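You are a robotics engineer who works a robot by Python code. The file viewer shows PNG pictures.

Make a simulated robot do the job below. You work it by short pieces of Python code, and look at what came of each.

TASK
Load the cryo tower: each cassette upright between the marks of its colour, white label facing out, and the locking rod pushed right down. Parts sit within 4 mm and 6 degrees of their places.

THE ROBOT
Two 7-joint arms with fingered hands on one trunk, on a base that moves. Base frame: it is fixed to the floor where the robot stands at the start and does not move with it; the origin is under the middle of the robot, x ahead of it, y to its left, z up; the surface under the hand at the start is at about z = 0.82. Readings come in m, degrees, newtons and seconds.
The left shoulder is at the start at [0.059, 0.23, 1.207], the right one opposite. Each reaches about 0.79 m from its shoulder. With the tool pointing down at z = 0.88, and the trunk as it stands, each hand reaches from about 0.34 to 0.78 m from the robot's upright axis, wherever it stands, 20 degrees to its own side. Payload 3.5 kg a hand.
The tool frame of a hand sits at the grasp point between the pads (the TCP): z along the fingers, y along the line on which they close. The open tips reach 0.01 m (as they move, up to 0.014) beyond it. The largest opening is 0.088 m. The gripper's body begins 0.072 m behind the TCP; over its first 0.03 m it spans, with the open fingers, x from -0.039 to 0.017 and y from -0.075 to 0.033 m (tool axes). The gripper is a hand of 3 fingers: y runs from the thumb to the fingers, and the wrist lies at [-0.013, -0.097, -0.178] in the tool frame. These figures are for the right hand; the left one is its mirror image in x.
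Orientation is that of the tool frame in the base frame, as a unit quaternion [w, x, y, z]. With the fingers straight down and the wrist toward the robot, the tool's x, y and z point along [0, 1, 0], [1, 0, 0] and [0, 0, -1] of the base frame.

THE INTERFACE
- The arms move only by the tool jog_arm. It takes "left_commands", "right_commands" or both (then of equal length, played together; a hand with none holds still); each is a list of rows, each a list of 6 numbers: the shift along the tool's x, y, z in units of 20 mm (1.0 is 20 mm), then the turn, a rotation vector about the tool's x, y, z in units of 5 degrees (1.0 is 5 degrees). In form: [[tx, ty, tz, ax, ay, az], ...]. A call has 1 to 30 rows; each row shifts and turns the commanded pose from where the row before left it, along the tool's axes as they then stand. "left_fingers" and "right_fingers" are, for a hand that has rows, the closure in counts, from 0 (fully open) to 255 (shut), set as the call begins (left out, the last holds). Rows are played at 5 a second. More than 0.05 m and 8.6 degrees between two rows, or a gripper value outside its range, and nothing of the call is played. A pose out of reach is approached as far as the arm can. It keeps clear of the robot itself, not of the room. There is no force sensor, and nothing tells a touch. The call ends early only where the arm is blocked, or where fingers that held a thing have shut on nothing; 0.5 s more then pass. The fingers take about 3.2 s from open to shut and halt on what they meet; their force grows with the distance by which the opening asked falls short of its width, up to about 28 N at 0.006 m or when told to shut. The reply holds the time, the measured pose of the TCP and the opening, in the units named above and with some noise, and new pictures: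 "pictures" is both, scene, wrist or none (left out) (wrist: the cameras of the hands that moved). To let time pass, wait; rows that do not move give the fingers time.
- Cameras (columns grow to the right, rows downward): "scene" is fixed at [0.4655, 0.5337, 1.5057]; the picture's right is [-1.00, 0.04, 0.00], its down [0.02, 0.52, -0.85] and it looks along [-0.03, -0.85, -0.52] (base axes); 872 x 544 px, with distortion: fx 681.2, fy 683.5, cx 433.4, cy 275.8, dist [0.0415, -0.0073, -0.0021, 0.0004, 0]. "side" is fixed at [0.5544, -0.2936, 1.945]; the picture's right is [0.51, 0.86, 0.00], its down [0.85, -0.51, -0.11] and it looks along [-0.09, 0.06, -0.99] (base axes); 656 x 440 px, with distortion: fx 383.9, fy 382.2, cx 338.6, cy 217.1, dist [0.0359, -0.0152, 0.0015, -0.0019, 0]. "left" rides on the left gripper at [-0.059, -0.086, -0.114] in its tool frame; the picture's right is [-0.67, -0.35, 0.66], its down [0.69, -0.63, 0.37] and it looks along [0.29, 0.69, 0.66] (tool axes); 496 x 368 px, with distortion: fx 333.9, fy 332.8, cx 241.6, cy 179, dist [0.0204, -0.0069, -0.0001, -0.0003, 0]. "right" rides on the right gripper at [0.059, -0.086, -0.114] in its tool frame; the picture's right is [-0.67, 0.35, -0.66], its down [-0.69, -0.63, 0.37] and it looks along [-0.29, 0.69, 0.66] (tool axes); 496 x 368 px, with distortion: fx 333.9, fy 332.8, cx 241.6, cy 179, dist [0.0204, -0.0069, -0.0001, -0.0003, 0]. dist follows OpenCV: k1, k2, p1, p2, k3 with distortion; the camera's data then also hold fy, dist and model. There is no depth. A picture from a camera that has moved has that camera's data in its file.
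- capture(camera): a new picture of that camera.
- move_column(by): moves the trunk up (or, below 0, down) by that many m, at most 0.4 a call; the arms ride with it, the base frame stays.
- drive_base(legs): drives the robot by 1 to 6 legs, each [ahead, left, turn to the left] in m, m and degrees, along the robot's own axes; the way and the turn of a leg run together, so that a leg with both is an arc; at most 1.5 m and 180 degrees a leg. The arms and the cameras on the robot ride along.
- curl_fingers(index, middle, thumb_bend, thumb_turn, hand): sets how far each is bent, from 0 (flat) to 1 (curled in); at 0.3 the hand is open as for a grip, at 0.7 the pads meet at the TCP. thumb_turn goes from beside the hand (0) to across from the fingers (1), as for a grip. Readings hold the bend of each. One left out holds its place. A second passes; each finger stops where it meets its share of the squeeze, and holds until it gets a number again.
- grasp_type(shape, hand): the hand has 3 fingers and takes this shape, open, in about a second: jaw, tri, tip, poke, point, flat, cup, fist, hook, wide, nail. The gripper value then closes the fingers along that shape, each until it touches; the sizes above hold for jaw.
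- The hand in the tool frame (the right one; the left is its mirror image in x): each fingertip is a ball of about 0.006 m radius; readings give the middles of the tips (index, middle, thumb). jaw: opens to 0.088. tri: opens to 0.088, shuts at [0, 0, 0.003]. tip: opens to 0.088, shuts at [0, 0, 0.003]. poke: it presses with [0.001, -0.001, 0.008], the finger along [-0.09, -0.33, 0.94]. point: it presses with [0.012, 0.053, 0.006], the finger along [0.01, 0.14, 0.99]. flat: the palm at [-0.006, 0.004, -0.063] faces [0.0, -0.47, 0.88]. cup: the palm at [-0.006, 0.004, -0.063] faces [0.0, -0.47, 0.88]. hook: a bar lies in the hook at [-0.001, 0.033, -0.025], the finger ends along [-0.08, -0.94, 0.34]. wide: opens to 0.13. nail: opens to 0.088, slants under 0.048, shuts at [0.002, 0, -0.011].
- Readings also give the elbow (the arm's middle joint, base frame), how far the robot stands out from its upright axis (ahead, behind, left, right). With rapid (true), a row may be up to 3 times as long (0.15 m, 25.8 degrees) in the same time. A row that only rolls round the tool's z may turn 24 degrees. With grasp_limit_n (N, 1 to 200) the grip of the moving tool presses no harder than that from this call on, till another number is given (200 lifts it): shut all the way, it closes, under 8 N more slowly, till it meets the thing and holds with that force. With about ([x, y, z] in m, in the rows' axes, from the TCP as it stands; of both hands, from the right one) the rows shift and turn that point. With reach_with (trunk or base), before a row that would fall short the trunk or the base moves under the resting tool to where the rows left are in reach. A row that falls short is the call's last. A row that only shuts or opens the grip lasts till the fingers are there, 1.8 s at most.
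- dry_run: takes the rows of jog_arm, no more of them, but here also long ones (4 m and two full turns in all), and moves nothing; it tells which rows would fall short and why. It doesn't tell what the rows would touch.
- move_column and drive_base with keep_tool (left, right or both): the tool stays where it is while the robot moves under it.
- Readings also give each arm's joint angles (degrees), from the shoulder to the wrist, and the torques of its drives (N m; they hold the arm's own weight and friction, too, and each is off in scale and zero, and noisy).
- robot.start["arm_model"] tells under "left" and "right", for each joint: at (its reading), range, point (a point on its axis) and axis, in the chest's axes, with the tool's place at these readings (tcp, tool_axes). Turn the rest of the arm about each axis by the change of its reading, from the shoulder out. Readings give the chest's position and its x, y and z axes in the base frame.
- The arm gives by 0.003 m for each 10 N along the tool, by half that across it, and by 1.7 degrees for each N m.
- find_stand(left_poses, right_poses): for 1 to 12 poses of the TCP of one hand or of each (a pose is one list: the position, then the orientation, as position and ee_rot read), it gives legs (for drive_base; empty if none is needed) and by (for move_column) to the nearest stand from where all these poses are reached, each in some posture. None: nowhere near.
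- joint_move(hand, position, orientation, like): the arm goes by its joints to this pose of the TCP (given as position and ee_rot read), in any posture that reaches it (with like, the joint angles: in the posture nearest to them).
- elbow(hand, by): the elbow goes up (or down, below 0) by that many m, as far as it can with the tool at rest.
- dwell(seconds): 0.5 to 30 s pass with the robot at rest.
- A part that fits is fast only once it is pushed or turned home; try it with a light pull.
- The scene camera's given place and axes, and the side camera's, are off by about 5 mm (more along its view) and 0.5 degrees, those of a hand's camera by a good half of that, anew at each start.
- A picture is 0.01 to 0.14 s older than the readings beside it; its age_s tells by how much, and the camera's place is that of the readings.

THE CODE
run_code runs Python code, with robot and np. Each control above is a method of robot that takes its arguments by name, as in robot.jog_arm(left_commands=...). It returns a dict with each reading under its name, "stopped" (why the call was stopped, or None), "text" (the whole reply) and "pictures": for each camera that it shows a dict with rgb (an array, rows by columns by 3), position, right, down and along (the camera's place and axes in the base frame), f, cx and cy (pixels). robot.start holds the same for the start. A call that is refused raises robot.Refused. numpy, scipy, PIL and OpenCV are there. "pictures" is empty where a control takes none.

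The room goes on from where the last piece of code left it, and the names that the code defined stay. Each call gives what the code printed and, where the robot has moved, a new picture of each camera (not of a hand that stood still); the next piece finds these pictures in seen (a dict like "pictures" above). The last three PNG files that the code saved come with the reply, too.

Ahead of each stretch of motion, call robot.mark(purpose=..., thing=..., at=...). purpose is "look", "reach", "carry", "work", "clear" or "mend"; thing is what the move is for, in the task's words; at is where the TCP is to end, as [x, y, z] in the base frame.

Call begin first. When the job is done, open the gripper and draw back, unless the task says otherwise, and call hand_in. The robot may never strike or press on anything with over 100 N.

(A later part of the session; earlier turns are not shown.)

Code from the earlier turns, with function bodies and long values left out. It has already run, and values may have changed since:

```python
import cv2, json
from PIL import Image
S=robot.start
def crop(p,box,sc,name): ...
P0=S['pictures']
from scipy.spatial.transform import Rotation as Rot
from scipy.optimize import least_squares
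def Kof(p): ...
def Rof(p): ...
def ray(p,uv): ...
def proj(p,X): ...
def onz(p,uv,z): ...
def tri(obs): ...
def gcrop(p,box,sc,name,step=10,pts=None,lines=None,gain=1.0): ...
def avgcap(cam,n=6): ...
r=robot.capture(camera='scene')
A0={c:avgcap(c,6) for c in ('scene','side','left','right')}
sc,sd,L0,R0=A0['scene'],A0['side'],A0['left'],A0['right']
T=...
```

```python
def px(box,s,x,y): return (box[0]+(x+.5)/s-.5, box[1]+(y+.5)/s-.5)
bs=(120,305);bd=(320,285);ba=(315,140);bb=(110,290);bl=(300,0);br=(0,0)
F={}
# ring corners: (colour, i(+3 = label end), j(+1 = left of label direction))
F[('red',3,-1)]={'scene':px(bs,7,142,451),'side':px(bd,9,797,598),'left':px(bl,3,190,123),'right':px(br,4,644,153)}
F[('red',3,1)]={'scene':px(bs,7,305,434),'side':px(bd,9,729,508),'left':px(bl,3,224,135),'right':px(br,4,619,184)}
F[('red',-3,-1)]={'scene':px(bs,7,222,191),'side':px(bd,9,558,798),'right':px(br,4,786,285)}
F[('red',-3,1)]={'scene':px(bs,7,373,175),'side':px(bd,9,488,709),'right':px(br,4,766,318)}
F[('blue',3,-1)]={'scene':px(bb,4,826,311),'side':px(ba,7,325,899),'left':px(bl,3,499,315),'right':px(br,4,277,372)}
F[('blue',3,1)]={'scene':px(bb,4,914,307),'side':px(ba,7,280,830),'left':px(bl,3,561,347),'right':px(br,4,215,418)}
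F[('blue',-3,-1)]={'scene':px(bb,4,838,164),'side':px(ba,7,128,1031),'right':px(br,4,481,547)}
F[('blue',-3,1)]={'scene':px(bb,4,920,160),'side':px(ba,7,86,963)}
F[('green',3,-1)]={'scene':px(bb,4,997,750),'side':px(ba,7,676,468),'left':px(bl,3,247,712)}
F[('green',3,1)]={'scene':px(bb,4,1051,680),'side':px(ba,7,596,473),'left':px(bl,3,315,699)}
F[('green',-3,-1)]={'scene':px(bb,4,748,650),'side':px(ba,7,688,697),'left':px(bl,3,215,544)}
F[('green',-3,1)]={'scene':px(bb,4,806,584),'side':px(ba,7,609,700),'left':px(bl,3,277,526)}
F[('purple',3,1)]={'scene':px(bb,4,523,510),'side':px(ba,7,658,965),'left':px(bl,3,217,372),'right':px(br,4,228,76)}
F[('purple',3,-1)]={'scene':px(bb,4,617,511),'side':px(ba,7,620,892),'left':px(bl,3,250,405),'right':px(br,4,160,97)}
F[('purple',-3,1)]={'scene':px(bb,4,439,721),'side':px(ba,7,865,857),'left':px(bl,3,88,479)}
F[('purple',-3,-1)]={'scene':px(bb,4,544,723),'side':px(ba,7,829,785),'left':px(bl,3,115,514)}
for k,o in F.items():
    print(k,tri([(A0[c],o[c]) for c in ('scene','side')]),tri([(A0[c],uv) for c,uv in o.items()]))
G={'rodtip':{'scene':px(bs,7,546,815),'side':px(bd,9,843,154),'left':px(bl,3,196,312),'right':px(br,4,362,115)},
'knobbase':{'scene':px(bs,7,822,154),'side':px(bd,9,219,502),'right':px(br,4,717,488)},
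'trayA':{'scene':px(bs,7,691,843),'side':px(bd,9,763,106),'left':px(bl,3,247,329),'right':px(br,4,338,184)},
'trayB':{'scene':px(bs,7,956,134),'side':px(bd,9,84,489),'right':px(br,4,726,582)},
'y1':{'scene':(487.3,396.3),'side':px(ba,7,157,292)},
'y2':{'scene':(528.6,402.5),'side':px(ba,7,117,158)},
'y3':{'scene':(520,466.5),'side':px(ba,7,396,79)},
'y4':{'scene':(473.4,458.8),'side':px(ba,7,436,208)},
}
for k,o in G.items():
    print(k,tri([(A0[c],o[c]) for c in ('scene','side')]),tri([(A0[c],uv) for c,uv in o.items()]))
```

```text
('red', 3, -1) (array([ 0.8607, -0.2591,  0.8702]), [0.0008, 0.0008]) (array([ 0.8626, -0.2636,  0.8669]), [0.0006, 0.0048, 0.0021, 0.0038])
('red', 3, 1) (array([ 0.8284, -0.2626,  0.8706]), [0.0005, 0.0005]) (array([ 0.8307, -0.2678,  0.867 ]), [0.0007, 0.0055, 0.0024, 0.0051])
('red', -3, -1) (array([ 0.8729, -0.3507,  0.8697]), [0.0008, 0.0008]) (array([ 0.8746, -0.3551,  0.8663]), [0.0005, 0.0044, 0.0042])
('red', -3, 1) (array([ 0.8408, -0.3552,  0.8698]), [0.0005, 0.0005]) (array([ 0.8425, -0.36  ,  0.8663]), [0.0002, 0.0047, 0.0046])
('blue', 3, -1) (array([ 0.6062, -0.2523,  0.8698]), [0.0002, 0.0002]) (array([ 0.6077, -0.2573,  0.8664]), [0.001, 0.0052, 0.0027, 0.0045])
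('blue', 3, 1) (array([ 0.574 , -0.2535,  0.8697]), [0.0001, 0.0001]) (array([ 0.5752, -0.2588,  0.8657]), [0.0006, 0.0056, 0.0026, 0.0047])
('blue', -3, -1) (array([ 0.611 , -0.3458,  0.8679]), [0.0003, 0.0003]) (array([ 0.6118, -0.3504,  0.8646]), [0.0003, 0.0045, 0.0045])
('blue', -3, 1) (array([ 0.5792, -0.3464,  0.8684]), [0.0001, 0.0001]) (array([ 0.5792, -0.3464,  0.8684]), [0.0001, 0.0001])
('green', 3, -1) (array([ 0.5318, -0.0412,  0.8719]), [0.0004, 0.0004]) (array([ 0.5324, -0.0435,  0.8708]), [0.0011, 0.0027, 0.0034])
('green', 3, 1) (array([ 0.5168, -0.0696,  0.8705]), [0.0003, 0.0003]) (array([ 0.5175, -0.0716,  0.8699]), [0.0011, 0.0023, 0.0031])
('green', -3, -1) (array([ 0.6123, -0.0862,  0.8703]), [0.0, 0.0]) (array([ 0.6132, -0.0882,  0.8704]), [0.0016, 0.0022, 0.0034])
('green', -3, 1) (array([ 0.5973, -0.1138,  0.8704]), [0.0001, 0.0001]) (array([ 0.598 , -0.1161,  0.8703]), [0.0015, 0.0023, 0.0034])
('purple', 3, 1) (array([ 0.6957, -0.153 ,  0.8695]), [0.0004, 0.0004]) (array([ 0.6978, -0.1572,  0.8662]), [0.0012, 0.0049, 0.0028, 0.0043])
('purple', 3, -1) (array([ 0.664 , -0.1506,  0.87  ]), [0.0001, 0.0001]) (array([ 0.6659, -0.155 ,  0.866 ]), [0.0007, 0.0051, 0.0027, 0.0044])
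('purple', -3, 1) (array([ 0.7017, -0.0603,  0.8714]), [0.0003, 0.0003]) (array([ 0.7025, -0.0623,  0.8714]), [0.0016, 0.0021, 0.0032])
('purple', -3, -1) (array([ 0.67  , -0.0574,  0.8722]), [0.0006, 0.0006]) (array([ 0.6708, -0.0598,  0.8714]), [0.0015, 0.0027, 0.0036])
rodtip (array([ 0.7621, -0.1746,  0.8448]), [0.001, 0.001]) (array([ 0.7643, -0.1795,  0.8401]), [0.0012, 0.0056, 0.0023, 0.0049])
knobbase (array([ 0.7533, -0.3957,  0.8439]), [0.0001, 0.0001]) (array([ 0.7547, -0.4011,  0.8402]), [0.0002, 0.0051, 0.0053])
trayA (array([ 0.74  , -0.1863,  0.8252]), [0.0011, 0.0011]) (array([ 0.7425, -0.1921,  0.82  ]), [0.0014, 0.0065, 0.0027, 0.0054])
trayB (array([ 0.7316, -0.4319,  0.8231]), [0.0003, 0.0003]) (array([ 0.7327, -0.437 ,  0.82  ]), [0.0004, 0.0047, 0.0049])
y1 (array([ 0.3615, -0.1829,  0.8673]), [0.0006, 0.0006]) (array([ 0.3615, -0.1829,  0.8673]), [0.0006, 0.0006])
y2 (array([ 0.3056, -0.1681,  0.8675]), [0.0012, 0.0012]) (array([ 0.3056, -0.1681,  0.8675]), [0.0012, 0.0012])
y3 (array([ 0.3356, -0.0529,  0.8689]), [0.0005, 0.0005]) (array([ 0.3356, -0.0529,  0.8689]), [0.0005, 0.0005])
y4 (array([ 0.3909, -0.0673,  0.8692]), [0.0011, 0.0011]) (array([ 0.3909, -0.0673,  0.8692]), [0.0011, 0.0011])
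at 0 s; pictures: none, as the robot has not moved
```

```python
CAMS=['scene','side','left','right']
CORR={c:np.zeros(6) for c in CAMS}
def cor(p,c,corr=None):
    d=(corr or CORR)[c]; R=Rof(p); q=dict(p)
    R2=R@Rot.from_rotvec(d[3:]).as_matrix()
    q['position']=np.array(p['position'])+R@d[:3]; q['right'],q['down'],q['along']=R2.T
    return q
def Rz(a): return Rot.from_euler('z',a,degrees=True).as_matrix()
# parameters
PAR={'ztop':[0.868],'pitch':[0.0155,0.016],'red':[.85,-.307,97.],'blue':[.592,-.3,93.],'green':[.565,-.078,151.],'purple':[.683,-.105,-94.],
 'tower':[.3465,-.3035,160.],'tz':[1.04,.054],'tdim':[.011,.03,.131,.033,.004,.052]}
def ring(P,k): 
    c,i,j=k; x,y,a=P[c]; return np.array([x,y,P['ztop'][0]])+Rz(a)@np.array([i*P['pitch'][0],j*P['pitch'][1],0])
def tw(P,a,b,lev=0):  # a: outwards from hole, b: left of outward dir (= -y side)
    x,y,an=P['tower']; return np.array([x,y,P['tz'][0]-lev*P['tz'][1]])+Rz(an)@np.array([a,b,0])
OBS=[] # (pic,cam,uv,fn,sigma)
for k,o in F.items():
    for c,uv in o.items(): OBS.append((A0[c],c,uv,(lambda P,k=k:ring(P,k)),0.35,str(k)))
for k,o in G.items():
    PAR[k]=list(tri([(A0[c],uv) for c,uv in o.items()])[0])
    for c,uv in o.items(): OBS.append((A0[c],c,uv,(lambda P,k=k:np.array(P[k])),0.7,k))
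TF={'hole':lambda P,l=0:tw(P,0,0,l),'frontR':lambda P,l=0:tw(P,P['tdim'][0],P['tdim'][1],l),'frontL':lambda P,l=0:tw(P,P['tdim'][0],-P['tdim'][1],l),
'backR':lambda P,l=0:tw(P,-P['tdim'][2],P['tdim'][3],l),'backL':lambda P,l=0:tw(P,-P['tdim'][2],-P['tdim'][3],l),
'flR':lambda P,l=0:tw(P,-P['tdim'][4],P['tdim'][5],l),'flL':lambda P,l=0:tw(P,-P['tdim'][4],-P['tdim'][5],l)}
nm={id(v):k for k,v in A0.items()}
for k,o in T.items():
    for p,uv in o: OBS.append((p,nm[id(p)],uv,TF[k],0.5,k))
t1=(390,200);t2=(390,295)
for l,(h,fr,fl) in {1:(px(t1,9,917,706),px(t1,9,1028,623),px(t1,9,945,811)),2:(px(t2,9,901,133),px(t2,9,1008,46),px(t2,9,927,243)),3:(px(t2,9,886,396),px(t2,9,991,313),px(t2,9,912,514)),4:(px(t2,9,872,650),px(t2,9,975,560),px(t2,9,898,769))}.items():
    for k,uv in (('hole',h),('frontR',fr),('frontL',fl)): OBS.append((sc,'scene',uv,(lambda P,k=k,l=l:TF[k](P,l)),0.5,k+str(l)))
def BA(verbose=True):
    global PAR,CORR
    keys=list(PAR); x0=np.concatenate([np.concatenate([CORR[c] for c in CAMS])]+[np.array(PAR[k],float) for k in keys])
    pre=[]
    for p,c,uv,fn,s,n in OBS:
        nn=cv2.undistortPoints(np.array([[uv]],float),Kof(p),np.array(p['dist'],float))[0,0]
        pre.append((Rof(p),np.array(p['position']),nn,p['f']))
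    def un(x):
        C={c:x[6*i:6*i+6] for i,c in enumerate(CAMS)};P={};i=24
        for k in keys: n=len(PAR[k]);P[k]=x[i:i+n];i+=n
        return C,P
    def res(x):
        C,P=un(x);r=[]; RC={c:Rot.from_rotvec(C[c][3:]).as_matrix() for c in CAMS}
        for (p,c,uv,fn,s,n),(R,o,nn,f) in zip(OBS,pre):
            v=RC[c].T@(R.T@(fn(P)-o)-C[c][:3]); r+=list((v[:2]/v[2]-nn)*f/s)
        for c in CAMS:
            k=1 if c in('scene','side') else .55
            r+=list(C[c][:3]/(np.array([.003,.003,.005])*k))+list(C[c][3:]/(np.radians(.3)*k))
        return np.array(r)
    s=least_squares(res,x0,x_scale='jac',loss='soft_l1',f_scale=2)
    CORR,PAR=un(s.x); cov=np.linalg.pinv(s.jac.T@s.jac); sC,sP=un(np.sqrt(np.diag(cov)))
    if verbose:
        for c in CAMS: print(c,CORR[c][:3],np.degrees(CORR[c][3:]))
        for k in keys: print(k,PAR[k],'+-',sP[k])
        r=s.fun[:2*len(OBS)].reshape(-1,2); print('rms',np.sqrt((r**2).mean()))
        for o,e in zip(OBS,r):
            if np.abs(e).max()>2.2: print(' out',o[1],o[5],e*o[4])
BA()
```

```text
scene [-0.0018 -0.0012 -0.0028] [ 0.1648  0.0505 -0.2266]
side [-0.001   0.0011 -0.0009] [-0.217  -0.2579  0.007 ]
left [ 0.0015  0.0005 -0.001 ] [-0.0352  0.0978 -0.157 ]
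right [-0.0004 -0.0012 -0.0007] [ 0.0618 -0.0146  0.1565]
ztop [0.8672] +- [0.0029]
pitch [0.0155 0.0161] +- [0.0001 0.0001]
red [ 0.854  -0.3143 97.7197] +- [0.0032 0.0018 0.2722]
blue [ 0.5941 -0.3072 93.0837] +- [0.0021 0.0017 0.2563]
green [  0.566   -0.0847 151.2813] +- [0.002  0.0016 0.2295]
purple [  0.6851  -0.1122 -93.8982] +- [0.0024 0.0016 0.2375]
tower [  0.3477  -0.3105 160.3337] +- [0.0016 0.0015 0.2512]
tz [1.0412 0.0551] +- [0.0022 0.0003]
tdim [0.0116 0.0301 0.1301 0.0334 0.005  0.0514] +- [0.0004 0.0004 0.0008 0.0004 0.0006 0.0007]
rodtip [ 0.7646 -0.1821  0.8407] +- [0.0029 0.0018 0.0032]
knobbase [ 0.7561 -0.4042  0.8416] +- [0.003  0.0023 0.0034]
trayA [ 0.7428 -0.1951  0.8204] +- [0.0028 0.0018 0.0034]
trayB [ 0.734  -0.4399  0.8215] +- [0.003  0.0024 0.0036]
y1 [ 0.3614 -0.1904  0.8655] +- [0.0019 0.0024 0.0036]
y2 [ 0.3054 -0.1757  0.8657] +- [0.0019 0.0024 0.0036]
y3 [ 0.3348 -0.0601  0.8659] +- [0.0018 0.0024 0.0037]
y4 [ 0.3911 -0.0745  0.866 ] +- [0.0018 0.0023 0.0036]
rms 0.3831802313873671
at 0 s; pictures: none, as the robot has not moved
```

```python
def boxedges(c,R,dims):
    L,W,H=dims; E=[]
    for ax in range(3):
        o=[i for i in range(3) if i!=ax]
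        for s1 in(-1,1):
            for s2 in(-1,1):
                a=np.zeros(3);a[o[0]]=s1;a[o[1]]=s2;b=a.copy();a[ax]=-1;b[ax]=1
                n1=np.zeros(3);n1[o[0]]=s1;n2=np.zeros(3);n2[o[1]]=s2
                E.append((c+R@(a*np.array(dims)/2),c+R@(b*np.array(dims)/2),R@n1,R@n2))
    return E
def seglines(p,a,b,n=8):
    X=np.linspace(a,b,n+1); ok=((X-p['position'])@Rof(p))[:,2]>0.02
    U=proj(p,X); return [(U[i],U[i+1]) for i in range(n) if ok[i] and ok[i+1] and np.abs(U[i:i+2]).max()<3000]
def boxlines(p,c,R,dims):
    out=[]
    for a,b,n1,n2 in boxedges(c,R,dims):
        v=p['position']-a
        if v@n1>0 or v@n2>0: out+=seglines(p,a,b)
    return out
yc=np.mean([PAR[k] for k in('y1','y2','y3','y4')],0); d=PAR['y1']+PAR['y2']-PAR['y3']-PAR['y4']
CAS={k:np.array(PAR[k]) for k in('red','blue','green','purple')}; CAS['yellow']=np.array([yc[0],yc[1],np.degrees(np.arctan2(d[1],d[0]))]); print(CAS)
C0={c:cor(A0[c],c) for c in CAMS}
DIM=(.118,.057,.047)
def caslines(p): 
    return sum([boxlines(p,np.array([v[0],v[1],PAR['ztop'][0]-DIM[2]/2]),Rz(v[2]),DIM) for v in CAS.values()],[])
gcrop(C0['scene'],(195,400,400,525),6,'a.png',lines=caslines(C0['scene']))
gcrop(C0['scene'],(290,315,370,410),10,'b.png',lines=caslines(C0['scene']))
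gcrop(C0['left'],(310,100,450,270),6,'c.png',lines=caslines(C0['left']))
for n,uv in (('tab NR',(515,301.5)),('tab FR',(164,304)),('edge',(567,540)),('wall',(25,543))): print(n,onz(C0['scene'],uv,.82))
```

```text
{'red': array([ 0.854 , -0.3143, 97.7197]), 'blue': array([ 0.5941, -0.3072, 93.0837]), 'green': array([  0.566 ,  -0.0847, 151.2813]), 'purple': array([  0.6851,  -0.1122, -93.8982]), 'yellow': array([   0.3482,   -0.1252, -104.3245])}
tab NR [ 0.2759 -0.4964  0.82  ]
tab FR [ 0.9101 -0.5088  0.82  ]
edge [0.2864 0.0122 0.82  ]
wall [ 0.9204 -0.0094  0.82  ]
at 0 s; pictures: a.png, b.png, c.png
```

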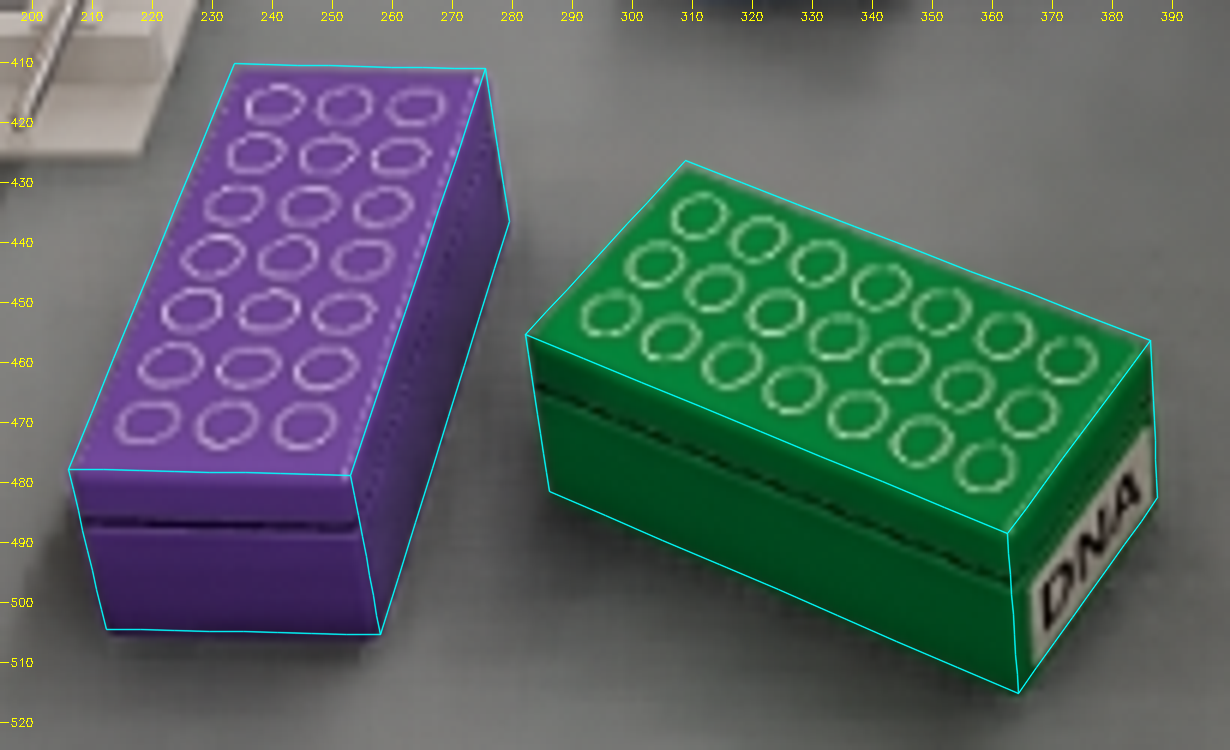

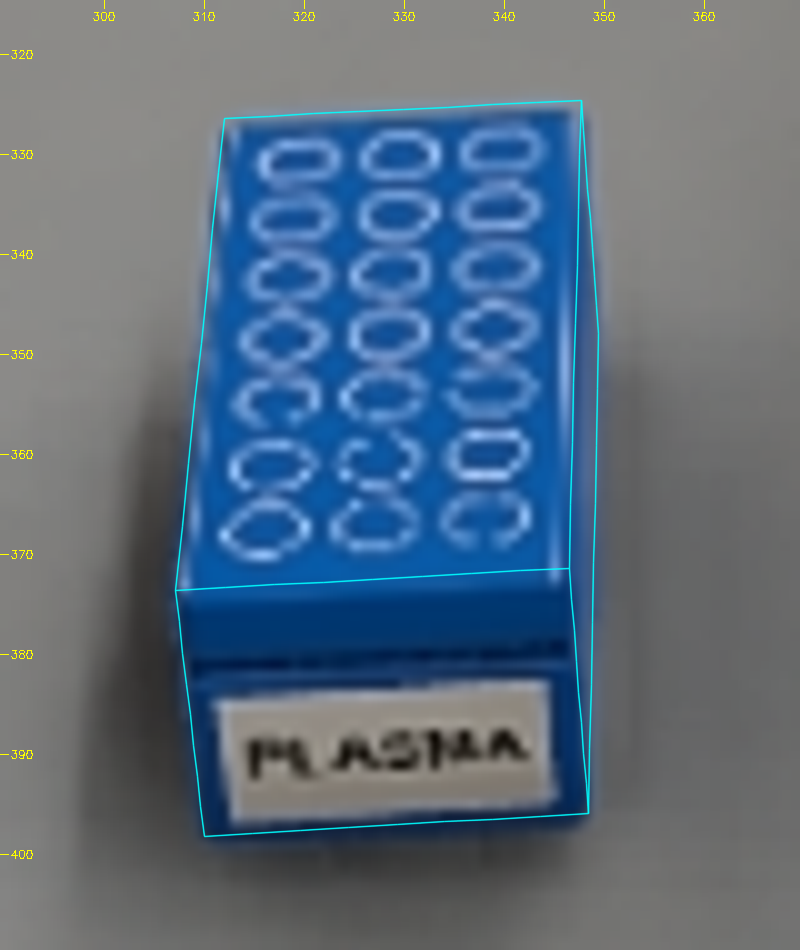

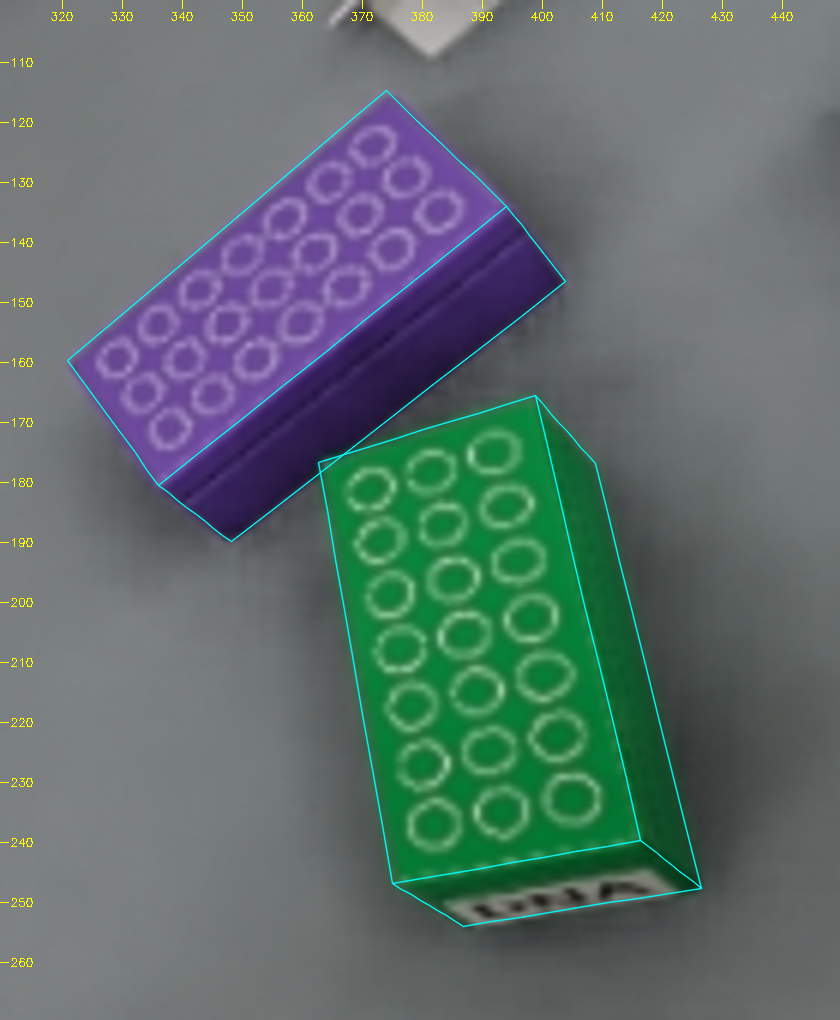

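```python
def q2R(q): return Rot.from_quat([q[1],q[2],q[3],q[0]]).as_matrix()
def R2q(R): q=Rot.from_matrix(R).as_quat(); return [q[3],q[0],q[1],q[2]]
def pose(r,h): return np.array(r[h+'_position'],float),q2R(r[h+'_ee_rot'])
p,R=pose(S,'left'); ln=[]
for y in np.arange(-.12,.081,.02): ln+=seglines(C0['scene'],p+R@[0,y,.02],p+R@[0,y,-.16])
for z in np.arange(-.16,.021,.02): ln+=seglines(C0['scene'],p+R@[0,-.12,z],p+R@[0,.08,z])
tips=[p+R@t for t in S['left_fingertips']]+[p]
pr,Rr=pose(S,'right'); tips+=[pr+Rr@t for t in S['right_fingertips']]
gcrop(C0['scene'],(380,0,620,220),5,'a.png',20,pts=proj(C0['scene'],tips),lines=ln,gain=1.3)
gcrop(C0['side'],(140,0,470,260),4,'b.png',20,pts=proj(C0['side'],tips),gain=1.4)
for uv in [(430,355),(430,359.5),(373,389),(381,389.5)]: print(uv,onz(C0['side'],uv,.82))
print(S['left_position'],S['left_ee_rot'])
```

```text
(430, 355) [ 0.9183 -0.2178  0.82  ]
(430, 359.5) [ 0.9286 -0.2244  0.82  ]
(373, 389) [ 0.914  -0.4037  0.82  ]
(381, 389.5) [ 0.9266 -0.3853  0.82  ]
[0.4041, -0.0493, 1.2438] [0.0, 0.707, 0.707, 0.0]
at 0 s; pictures: a.png, b.png
```

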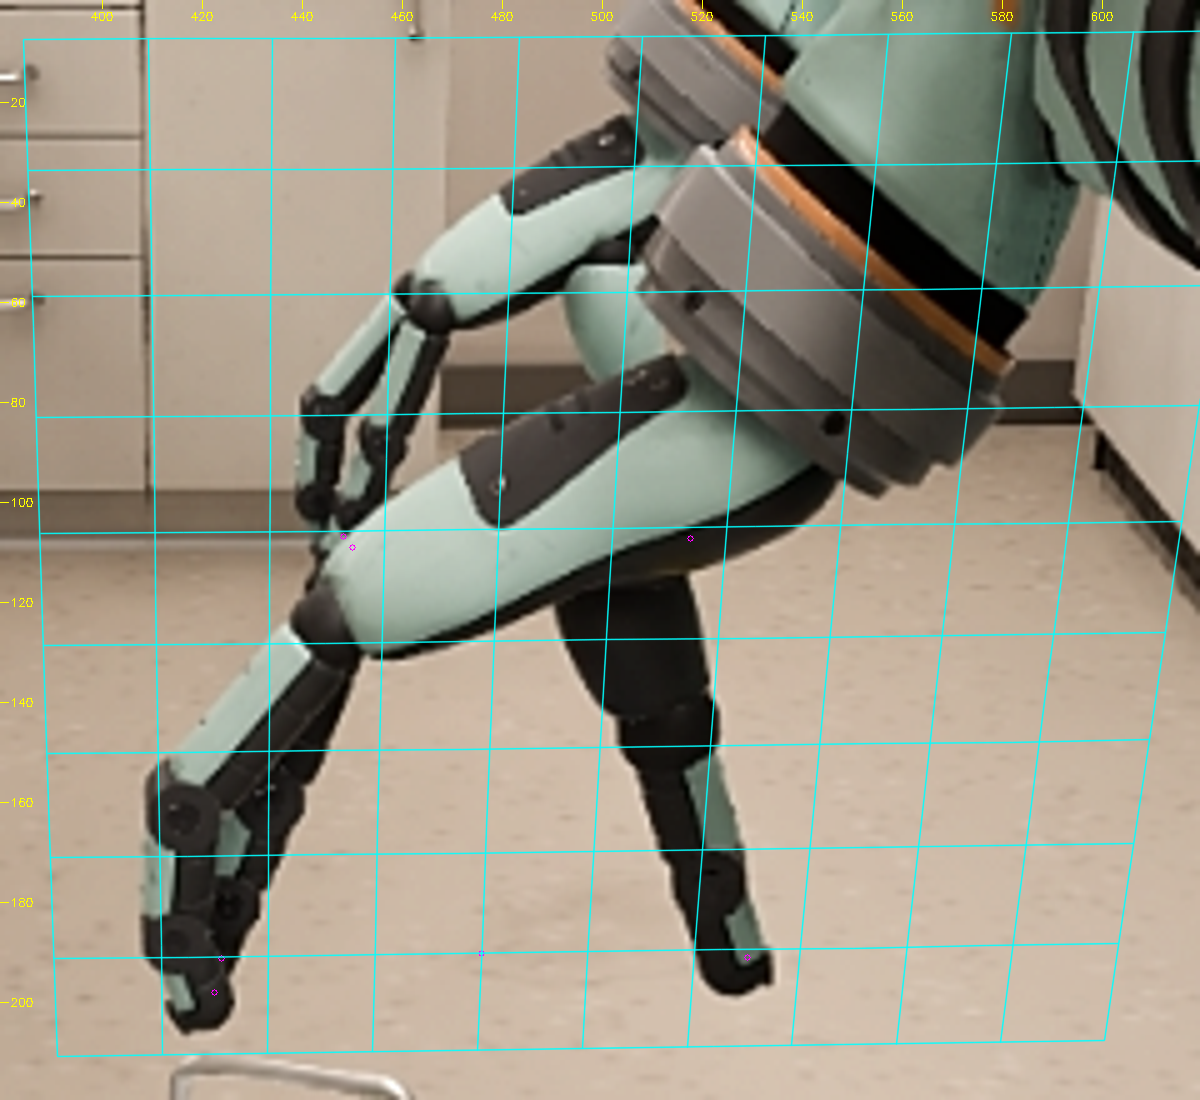

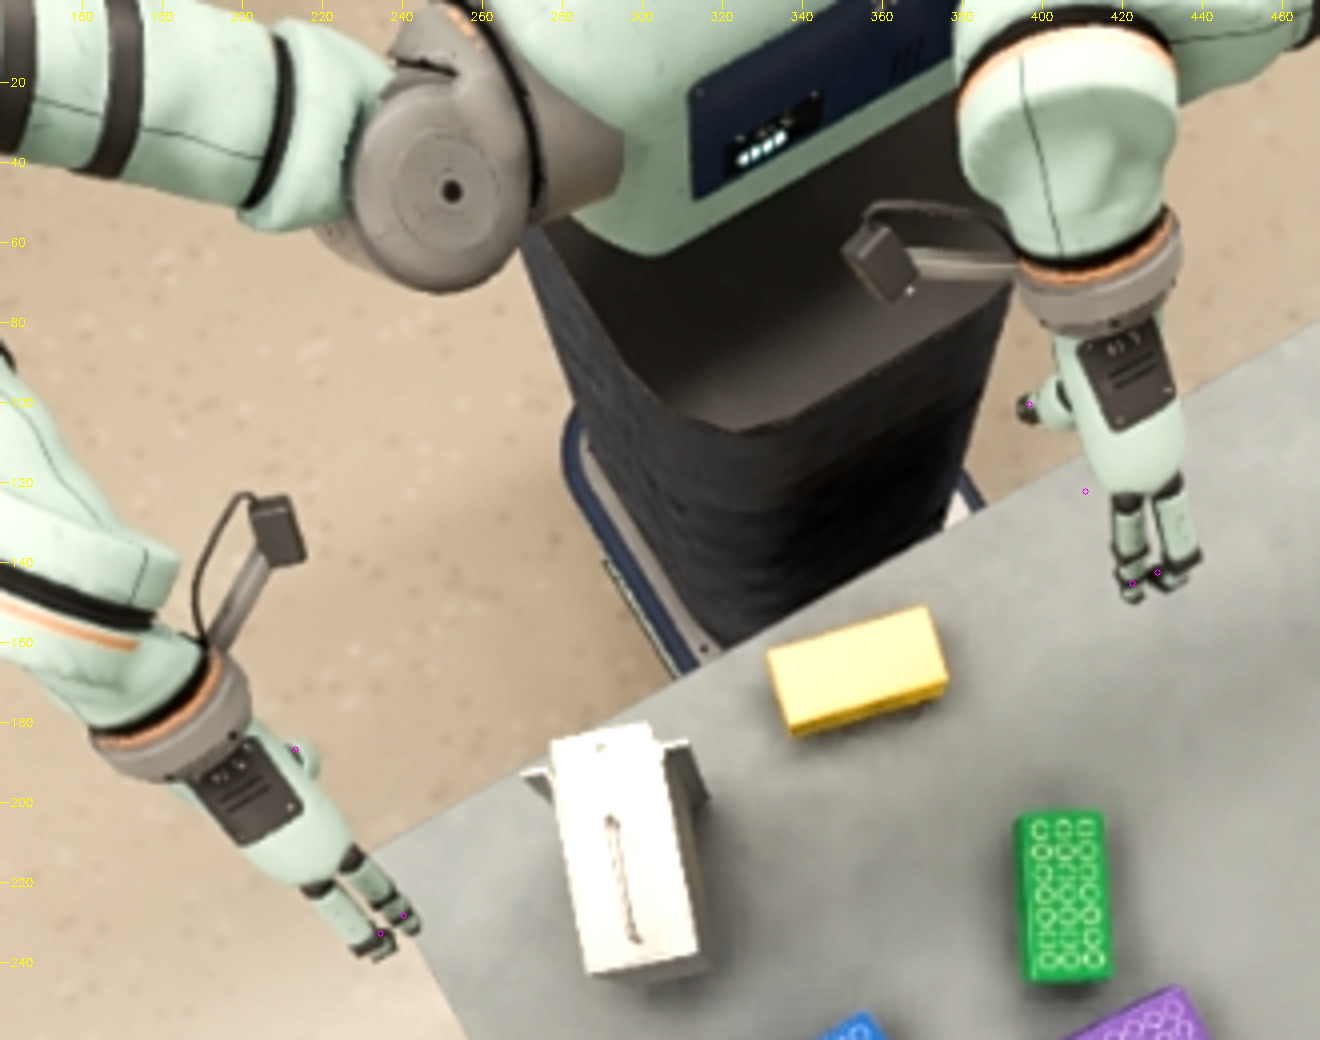

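```python
ZT=0.8197; DIM=(.117,.057,.0475)
def Rgrip(hand,head,tilt,roll=0,flip=False):
    f=np.array([np.cos(np.radians(head)),np.sin(np.radians(head)),0]);up=np.array([0,0,1.]);lf=np.cross(up,f)
    z=f*np.sin(np.radians(tilt))-up*np.cos(np.radians(tilt))
    y=lf if (hand=='left')!=flip else -lf
    R=np.array([np.cross(y,z),y,z]).T
    return R@Rot.from_euler('x',roll,degrees=True).as_matrix()
GA,GH=DIM[0]/2-.030,DIM[2]-.014
def pickpose(hand,c,tilt=45,roll=0,flip=False):
    x,y,a=CAS[c]; return np.array([x,y,ZT+GH])+Rz(a)@[GA,0,0],Rgrip(hand,a+180,tilt,roll,flip)
LEV={'yellow':1,'blue':2,'red':3,'green':4}
def slotpose(hand,c,a,tilt=45,h=GH+.003,flip=False):
    return tw(PAR,a,0,LEV[c])+[0,0,h],Rgrip(hand,PAR['tower'][2]+180,tilt,0,flip)
def pl(P): return list(map(float,P[0]))+list(map(float,R2q(P[1])))
def show(r): print({k:v for k,v in r.items() if k not in('pictures','text')} if r else r)
for c in('green','red','blue'):
    print(c); show(robot.find_stand(left_poses=[pl(pickpose('left',c))]))
    sl=[pl(slotpose('left',c,.12)),pl(slotpose('left',c,.02)),pl(slotpose('left',c,0,65,.02))]
    show(robot.find_stand(left_poses=sl))
    show(robot.find_stand(left_poses=sl+[pl(pickpose('left',c))]))
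c='yellow';print(c); show(robot.find_stand(right_poses=[pl(pickpose('right',c))]))
sr=[pl(slotpose('right',c,.12)),pl(slotpose('right',c,.02)),pl(slotpose('right',c,0,65,.02))]
show(robot.find_stand(right_poses=sr)); show(robot.find_stand(right_poses=sr+[pl(pickpose('right',c))]))
show(robot.find_stand(right_poses=sr,left_poses=sl))
```

```text
green
{'stopped': None, 'legs': [], 'by': -0.1}
{'stopped': None, 'legs': [[-0.075, -0.3, 0.0]], 'by': 0.0}
{'stopped': None, 'legs': [[-0.075, -0.3, 0.0]], 'by': 0.0}
red
{'stopped': None, 'legs': [[0.15, -0.075, 0.0], [0.0, 0.0, -30.0]], 'by': -0.1}
{'stopped': None, 'legs': [[-0.075, -0.3, 0.0]], 'by': 0.0}
{'stopped': None, 'legs': [[0.0, 0.0, -60.0]], 'by': -0.2}
blue
{'stopped': None, 'legs': [[0.075, -0.075, 0.0]], 'by': -0.1}
{'stopped': None, 'legs': [[-0.075, -0.15, 0.0], [0.0, 0.0, -15.0]], 'by': 0.0}
{'stopped': None, 'legs': [[0.0, 0.0, -60.0]], 'by': -0.1}
yellow
{'stopped': None, 'legs': [], 'by': 0.0}
{'stopped': None, 'legs': [], 'by': 0.2}
{'stopped': None, 'legs': [], 'by': 0.2}
{'stopped': None, 'legs': [[0.0, -0.45, 0.0], [0.0, 0.0, 60.0]], 'by': 0.0}
at 0 s; pictures: scene, side
```

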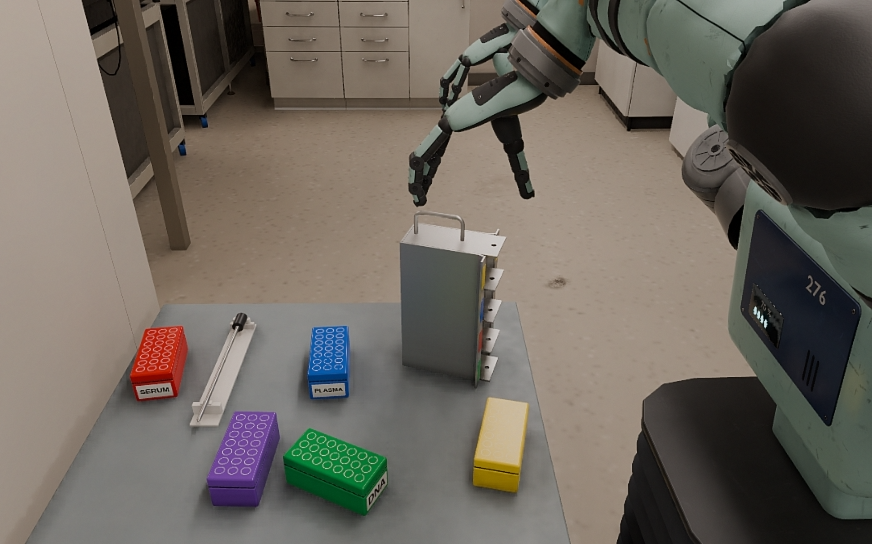

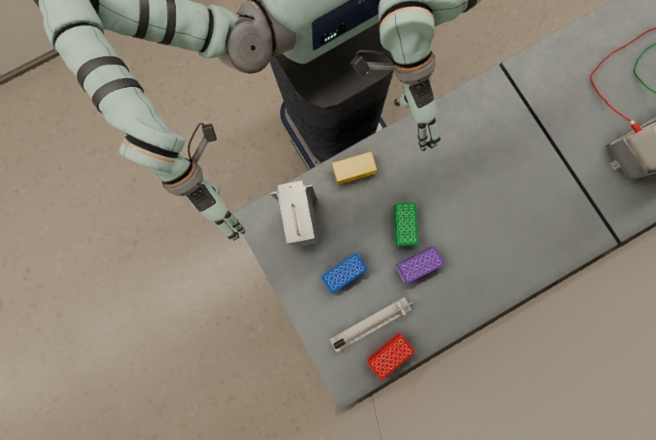

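```python
print('col FR',tri([(C0['scene'],(643,401)),(C0['side'],(324,107.5))]))
print('col FR2',tri([(C0['scene'],(665,383)),(C0['side'],(305,103))]))
for uv in [(392,71),(324,107.5),(305,103),(270,57)]: print('coltop',onz(C0['side'],uv,.80))
for uv in [(281,110),(310,168),(385,126),(381,117),(284,101)]: print('base',onz(C0['side'],uv,.2))
print('panel',tri([(C0['scene'],(741,311)),(C0['side'],(313,49.5))]))
AM=S['arm_model']
def rotm(a,t):
    a=np.array(a)/np.linalg.norm(a);K=np.array([[0,-a[2],a[1]],[a[2],0,-a[0]],[-a[1],a[0],0]]);return np.eye(3)+np.sin(t)*K+(1-np.cos(t))*K@K
def fk(h,q):
    m=AM[h];R=np.eye(3);t=np.zeros(3);pts=[];axs=[]
    for i in range(7):
        p=np.array(m['point'][i]);a=np.array(m['axis'][i]);pts.append(R@p+t);axs.append(R@a)
        Ri=rotm(a,np.radians(q[i]-m['at'][i]));t=t+R@(p-Ri@p);R=R@Ri
    return R@np.array(m['tcp'])+t,R@np.array(m['tool_axes']).T,np.array(pts),np.array(axs)
def jac(h,q):
    p,R,pts,axs=fk(h,q);return p,R,pts,np.vstack([np.cross(axs,p-pts).T,axs.T])
for h in('left','right'):
    p,R,pts,axs=fk(h,AM[h]['at']);print(h,np.linalg.norm(np.diff(pts,axis=0),axis=1),[round(np.degrees(np.arccos(axs[i]@axs[i+1]))) for i in range(6)],(pts-p)@R)
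def rows_between(P0,P1,n):
    p0,R0=P0;p1,R1=P1;rv=Rot.from_matrix(R0.T@R1).as_rotvec()
    return [(p0+(p1-p0)*s,R0@Rot.from_rotvec(rv*s).as_matrix()) for s in np.arange(1,n+1)/n]
def torows(P0,Ps):
    rows=[];p,R=P0
    for p1,R1 in Ps:
        rows.append([float(v) for v in np.r_[R.T@(p1-p)/.02,np.degrees(Rot.from_matrix(R.T@R1).as_rotvec())/5]]);p,R=p1,R1
    return rows
Pg=pickpose('left','green')
r=robot.dry_run(left_commands=torows(pose(S,'left'),rows_between(pose(S,'left'),Pg,16)));print(r['text']);show(r)
Py=pickpose('right','yellow')
r=robot.dry_run(right_commands=torows(pose(S,'right'),rows_between(pose(S,'right'),Py,16)));print(r['text'])
gcrop(C0['scene'],(560,150,872,544),3,'a.png',20,gain=1.8)
```

```text
col FR (array([ 0.1722, -0.1185,  0.9156]), [0.0009, 0.0009])
col FR2 (array([ 0.1314, -0.1566,  0.9118]), [0.0017, 0.0017])
coltop [0.1381 0.1432 0.8   ]
coltop [ 0.1302 -0.0989  0.8   ]
coltop [ 0.0876 -0.1419  0.8   ]
coltop [-0.097  -0.1597  0.8   ]
base [-0.1855 -0.1759  0.2   ]
base [ 0.125 -0.201  0.2  ]
base [0.1324 0.2027 0.2   ]
base [0.0856 0.2096 0.2   ]
base [-0.2163 -0.1416  0.2   ]
panel (array([ 0.0929, -0.0938,  1.07  ]), [0.0001, 0.0001])
left [0.0673 0.0904 0.2127 0.0959 0.1944 0.055 ] [90, 90, 90, 90, 60, 60] [[ 0.2208 -0.3584  0.0698]
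 [ 0.2778 -0.3416  0.0383]
 [ 0.2926 -0.2785 -0.0247]
 [ 0.2984 -0.1269 -0.1738]
 [ 0.2067 -0.1032 -0.1888]
 [ 0.0127 -0.0969 -0.1778]
 [ 0.0127 -0.0639 -0.1339]]
right [0.0673 0.0904 0.2127 0.0959 0.1944 0.055 ] [90, 90, 90, 90, 60, 60] [[ 0.2618 -0.3121  0.027 ]
 [ 0.1966 -0.2962  0.0219]
 [ 0.1365 -0.3306 -0.0363]
 [-0.0116 -0.3841 -0.1793]
 [-0.026  -0.2902 -0.1923]
 [-0.0126 -0.0968 -0.1778]
 [-0.0127 -0.0638 -0.1339]]
left hand would fall short: row 8, 9, 10, 11, 12, 13, 14, 15, 16 (row 8: the arm would meet the robot's body; short by 0.011 m and 2.0 degrees; another posture of the arm reaches the last pose; with reach_with the robot looks for a place from which the rows are in reach)
left fingertips at the last pose, as now bent (base frame): [[0.566, -0.029, 0.856], [0.559, -0.024, 0.846], [0.515, -0.114, 0.854]]
{'stopped': None, 'left hand would fall short': "row 8, 9, 10, 11, 12, 13, 14, 15, 16 (row 8: the arm would meet the robot's body; short by 0.011 m and 2.0 degrees; another posture of the arm reaches the last pose; with reach_with the robot looks for a place from which the rows are in reach)", 'left fingertips at the last pose, as now bent (base frame)': [[0.566, -0.029, 0.856], [0.559, -0.024, 0.846], [0.515, -0.114, 0.854]]}
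right hand would fall short: row 7, 8, 9, 10, 11, 12, 13, 14, 15, 16 (row 7: joint 2, 4 at its end (1 is at the shoulder); short by 0.008 m and 1.0 degrees; another posture of the arm reaches the last pose; with reach_with the robot looks for a place from which the rows are in reach)
right fingertips at the last pose, as now bent (base frame): [[0.389, -0.158, 0.857], [0.387, -0.168, 0.846], [0.292, -0.138, 0.854]]
at 0 s; pictures: scene, side, a.png
```

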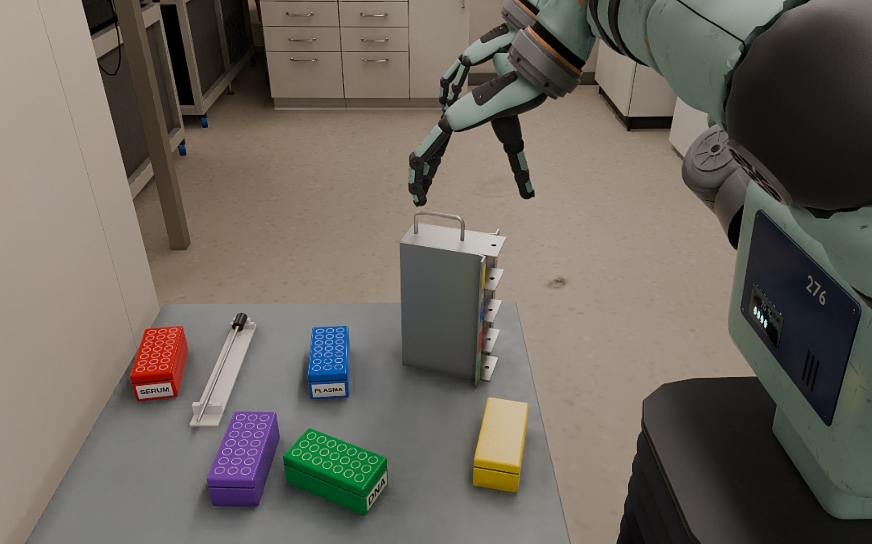

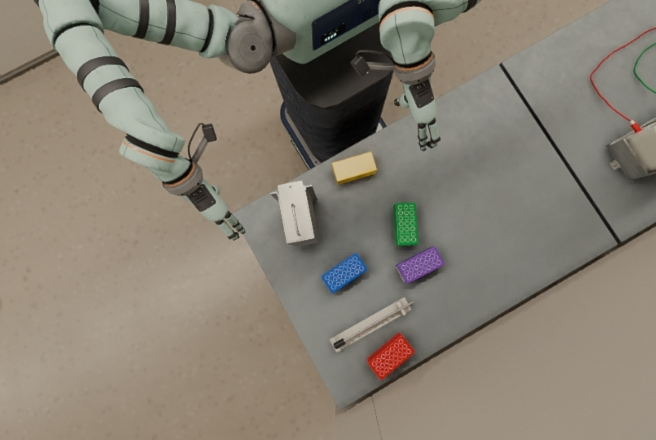

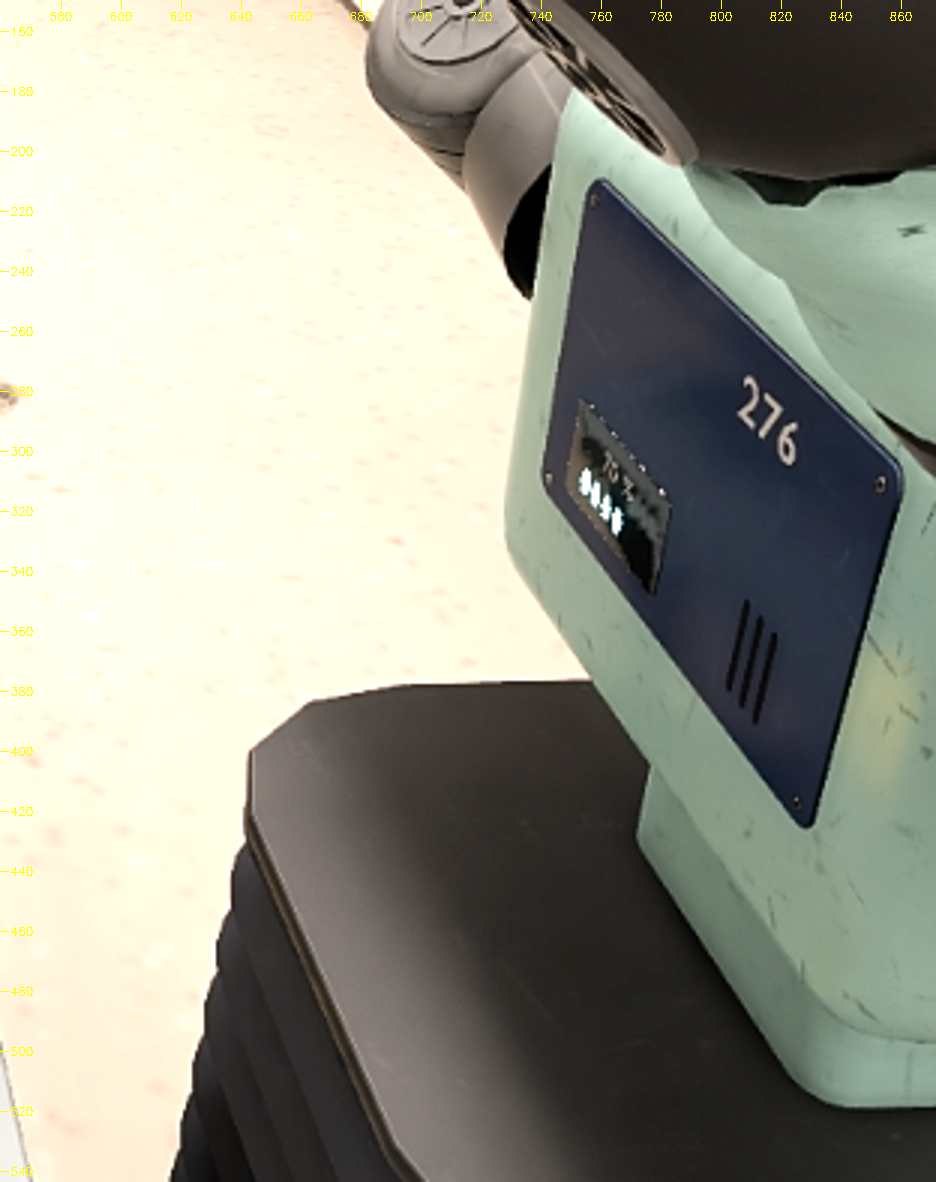

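```python
import time
def brot(a,t):
    a=np.array(a)/np.linalg.norm(a);K=np.array([[0,-a[2],a[1]],[a[2],0,-a[0]],[-a[1],a[0],0]])
    return np.eye(3)+np.sin(t)[:,None,None]*K+(1-np.cos(t))[:,None,None]*(K@K)
def bfk(h,Q,n=7):
    m=AM[h];N=len(Q);R=np.tile(np.eye(3),(N,1,1));t=np.zeros((N,3));pts=[];axs=[]
    for i in range(n):
        p=np.array(m['point'][i]);a=np.array(m['axis'][i]);pts.append(R@p+t);axs.append(R@a)
        Ri=brot(a,np.radians(Q[:,i]-m['at'][i]));t=t+np.einsum('nij,nj->ni',R,p-Ri@p);R=R@Ri
    return R,t,np.stack(pts,1),np.stack(axs,1)
CH0=np.array([0.0057,0,1.1787]);CR0=Rot.from_euler('y',6.25,degrees=True).as_matrix()
def chest(st): return np.array([st[0],st[1],st[3]])+Rz(st[2])@CH0,Rz(st[2])@CR0
def wrap(a): return (a+180)%360-180
def sub1(a,u,v):
    u=u-(u@a)[...,None]*a;v=v-(v@a)[...,None]*a
    return np.arctan2(np.cross(u,v)@a,(u*v).sum(-1))
def allik(h,pc,Rc,q3s=np.arange(-140,141,10.)):
    # pc (M,3), Rc (M,3,3) in chest frame -> Q (M,K,7), ok
    m=AM[h];T0=np.array(m['tool_axes']).T;w0=np.array(m['point'][5]);wt=T0.T@(w0-np.array(m['tcp']))
    M=len(pc);K=len(q3s);W=np.repeat(pc+Rc@wt,K,0);RT=np.repeat(Rc,K,0)
    Q=np.zeros((M*K,7));Q[:,0]=45;Q[:,1]=60;Q[:,2]=np.tile(q3s,M);Q[:,3]=85
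    for it in range(16):
        R,t,pts,axs=bfk(h,Q,4);w=R@w0+t;J=np.cross(axs,w[:,None]-pts)[:,[0,1,3]].transpose(0,2,1)
        d=np.linalg.solve(J.transpose(0,2,1)@J+1e-4*np.eye(3),np.einsum('nij,ni->nj',J,W-w)[...,None])[...,0]
        d=d/np.maximum(1,np.abs(d).max(1,keepdims=True)/.5);Q[:,[0,1,3]]+=np.degrees(d);Q[:,3]=np.clip(Q[:,3],2,170)
    R,t,pts,axs=bfk(h,Q,4);ok=np.linalg.norm(R@w0+t-W,axis=1)<.002
    a5,a6,a7=[np.array(m['axis'][i])/np.linalg.norm(m['axis'][i]) for i in(4,5,6)]
    D=R.transpose(0,2,1)@RT@T0.T; v=D@a7; c=a5@a6
    al=(c*(a6@a7)-v@a5)/(c*c-1);be=(c*(v@a5)-a6@a7)/(c*c-1);g2=(1-al**2-be**2-2*al*be*c)/(1-c*c);ok&=g2>0
    out=[]
    for s in(1,-1):
        z=al[:,None]*a5+be[:,None]*a6+s*np.sqrt(np.abs(g2))[:,None]*np.cross(a5,a6)
        t6=sub1(a6,np.tile(a7,(len(z),1)),z);t5=sub1(a5,z,v)
        E=(brot(a5,t5)@brot(a6,t6)).transpose(0,2,1)@D;t7=sub1(a7,np.tile(a6,(len(z),1)),E@a6)
        Q2=Q.copy();Q2[:,4:]=wrap(np.degrees(np.stack([t5,t6,t7],1))+m['at'][4:]);Q2[:,:2]=wrap(Q2[:,:2]);out.append(Q2.reshape(M,K,7))
    rep=lambda x:np.concatenate([x.reshape(M,K,*x.shape[1:])]*2,1)
    return np.concatenate(out,1),rep(ok),rep(pts[:,1]),rep(pts[:,3]),rep(W)
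def boxd(X,c,hs,r=0):
    d=np.abs(X-c)-(np.array(hs)-r);return np.linalg.norm(np.maximum(d,0),axis=-1)+np.minimum(d.max(-1),0)-r
def evalst(h,sts,P,branch=None):
    ch=[chest(s) for s in sts];cp=np.array([c[0] for c in ch]);cR=np.array([c[1] for c in ch])
    pc=np.einsum('nji,nj->ni',cR,P[0]-cp);Rc=cR.transpose(0,2,1)@P[1]
    Q,ok,Sh,El,W=allik(h,pc,Rc);rg=np.array(AM[h]['range'])
    jm=np.minimum(Q-rg[:,0],rg[:,1]-Q);jm[...,3]=np.minimum(Q[...,3]-15,144-Q[...,3]);jm[...,5]=np.minimum(150-np.abs(Q[...,5]),np.abs(Q[...,5])+5);jm=jm.min(-1)
    s=np.linspace(0,1,5)[:,None];X=np.concatenate([El[...,None,:]+(W-El)[...,None,:]*s,(Sh+.6*(El-Sh))[...,None,:]],-2)
    body=np.minimum(boxd(X,[0,0,-.05],[.095,.15,.2],.04),boxd(X,[0,0,.25],[.1,.1,.15],.06))
    body=np.minimum(body,boxd(X@CR0.T+CH0,[0,0,.45],[.178,.165,.465],.02)).min(-1)-.05
    Xw=np.einsum('nij,nksj->nksi',cR,X)+cp[:,None,None]
    tl=(Xw-tw(PAR,0,0))@Rz(PAR['tower'][2])
    env=np.minimum(np.minimum(boxd(Xw,[.6,.5,.41],[.32,1.0,.46]),boxd(tl,[-.06,0,-.09],[.072,.05,.13])),.925-Xw[...,0]).min(-1)-.055
    sco=np.where(ok,np.minimum(jm,np.minimum(body,env)*500),-99)
    if branch: sco=np.where(np.sign(Q[...,5])==branch,sco,-99)
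    i=sco.argmax(1);ar=np.arange(len(sts))
    return sco[ar,i],Q[ar,i],body[ar,i],env[ar,i],Xw[ar,i,0]
rt,kb=PAR['rodtip'],PAR['knobbase'];ru=(rt-kb)/np.linalg.norm(rt-kb);print(ru,np.linalg.norm(rt-kb))
def rodpick(lean=0):
    x=np.array([ru[0],ru[1],0]);x/=np.linalg.norm(x);z=np.array([0,0,-1.]);return kb-ru*.013,np.array([x,np.cross(z,x),z]).T@Rot.from_euler('x',lean,degrees=True).as_matrix()
def rodins(head,z): return tw(PAR,0,0)+[0,0,z],Rgrip('left',head,90)
PL={c:pickpose('left',c) for c in('green','blue','red')};PL['rod']=rodpick()
for c in('green','blue'):
    PL[c+'_pre']=slotpose('left',c,.115);PL[c+'_in']=slotpose('left',c,.02);PL[c+'_p0']=slotpose('left',c,.07,62,.02);PL[c+'_p1']=slotpose('left',c,0,62,.02)
sts=[(x,y,a,z) for x in(-.3,-.2,-.1,-.05,0,.04) for y in(-.5,-.4,-.3,-.2,-.1,0,.1) for a in(-90,-75,-60,-45,-30,-15,0) for z in(-.2,-.1,0)]
t0=time.time();RES={k:evalst('left',sts,P) for k,P in PL.items()};print(time.time()-t0)
def best(keys,n=5):
    s=np.min([RES[k][0] for k in keys],0)
    for i in np.argsort(-s)[:n]: print(sts[i],round(s[i]),[round(RES[k][0][i]) for k in keys])
print(list(PL));best(list(PL));print();best([k for k in PL if k not in('red','rod')]);print();best([k for k in PL if '_' in k],10);print();best(['red','rod','blue','green'],10)
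```

```text
[ 0.038   0.9993 -0.0042] 0.2222180699750481
10.281409502029419
['green', 'blue', 'red', 'rod', 'green_pre', 'green_in', 'green_p0', 'green_p1', 'blue_pre', 'blue_in', 'blue_p0', 'blue_p1']
(0, -0.1, -60, 0) 7 [7, 22, 22, 12, 18, 12, 8, 7, 23, 23, 25, 17]
(0, 0, -90, 0) 5 [5, 22, 22, 22, 23, 7, 17, 7, 18, 17, 17, 17]
(-0.05, -0.1, -75, 0) 4 [11, 22, 15, 4, 17, 7, 11, 7, 8, 8, 14, 14]
(0, -0.1, -75, 0) 4 [4, 21, 22, 29, 19, 7, 7, 7, 13, 10, 18, 17]
(0.04, 0, -75, 0) 3 [3, 22, 22, 24, 27, 13, 17, 7, 27, 27, 17, 17]

(-0.1, -0.2, -15, -0.1) 17 [22, 22, 25, 27, 17, 24, 21, 29, 21, 19]
(-0.2, 0, -45, -0.1) 17 [22, 22, 27, 27, 17, 26, 27, 27, 17, 23]
(-0.1, 0.1, -60, 0) 17 [22, 22, 25, 27, 17, 17, 22, 23, 17, 17]
(-0.1, 0.1, -75, 0) 17 [22, 22, 27, 27, 17, 19, 21, 21, 17, 17]
(0, 0.1, -75, 0) 17 [18, 22, 25, 17, 17, 17, 23, 20, 17, 17]

(-0.3, -0.4, 0, 0) 30 [37, 33, 43, 35, 30, 33, 40, 38]
(-0.3, -0.2, -15, -0.1) 27 [33, 28, 27, 35, 36, 27, 28, 37]
(-0.3, -0.1, -30, -0.1) 27 [27, 33, 27, 35, 27, 30, 27, 33]
(-0.3, -0.2, -15, -0.2) 27 [35, 27, 28, 35, 34, 29, 33, 34]
(-0.3, -0.1, -30, -0.2) 27 [27, 30, 27, 34, 27, 27, 27, 32]
(-0.3, -0.3, 0, -0.1) 27 [37, 30, 37, 34, 34, 27, 37, 33]
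(-0.3, -0.3, -15, 0) 27 [29, 35, 37, 35, 28, 34, 27, 37]
(-0.3, -0.2, -15, 0) 27 [33, 27, 33, 28, 33, 28, 27, 38]
(-0.3, -0.3, 0, -0.2) 26 [35, 27, 37, 34, 32, 34, 37, 26]
(-0.3, 0, -45, -0.1) 25 [27, 33, 27, 33, 27, 29, 25, 29]

(0.04, -0.4, -75, 0) 20 [22, 30, 22, 20]
(0.04, -0.4, -60, 0) 19 [22, 37, 22, 19]
(0.04, -0.3, -90, 0) 17 [22, 22, 22, 17]
(0, -0.3, -75, 0) 16 [22, 34, 22, 16]
(0.04, -0.4, -30, 0) 16 [22, 24, 22, 16]
(0, -0.3, -90, 0) 15 [15, 22, 19, 19]
(0.04, -0.4, -45, 0) 15 [22, 32, 22, 15]
(0, -0.4, -45, 0) 14 [14, 25, 22, 19]
(0, -0.4, -60, 0) 13 [13, 29, 22, 22]
(0.04, -0.3, -75, 0) 13 [22, 41, 18, 13]
at 0 s; pictures: none, as the robot has not moved
```

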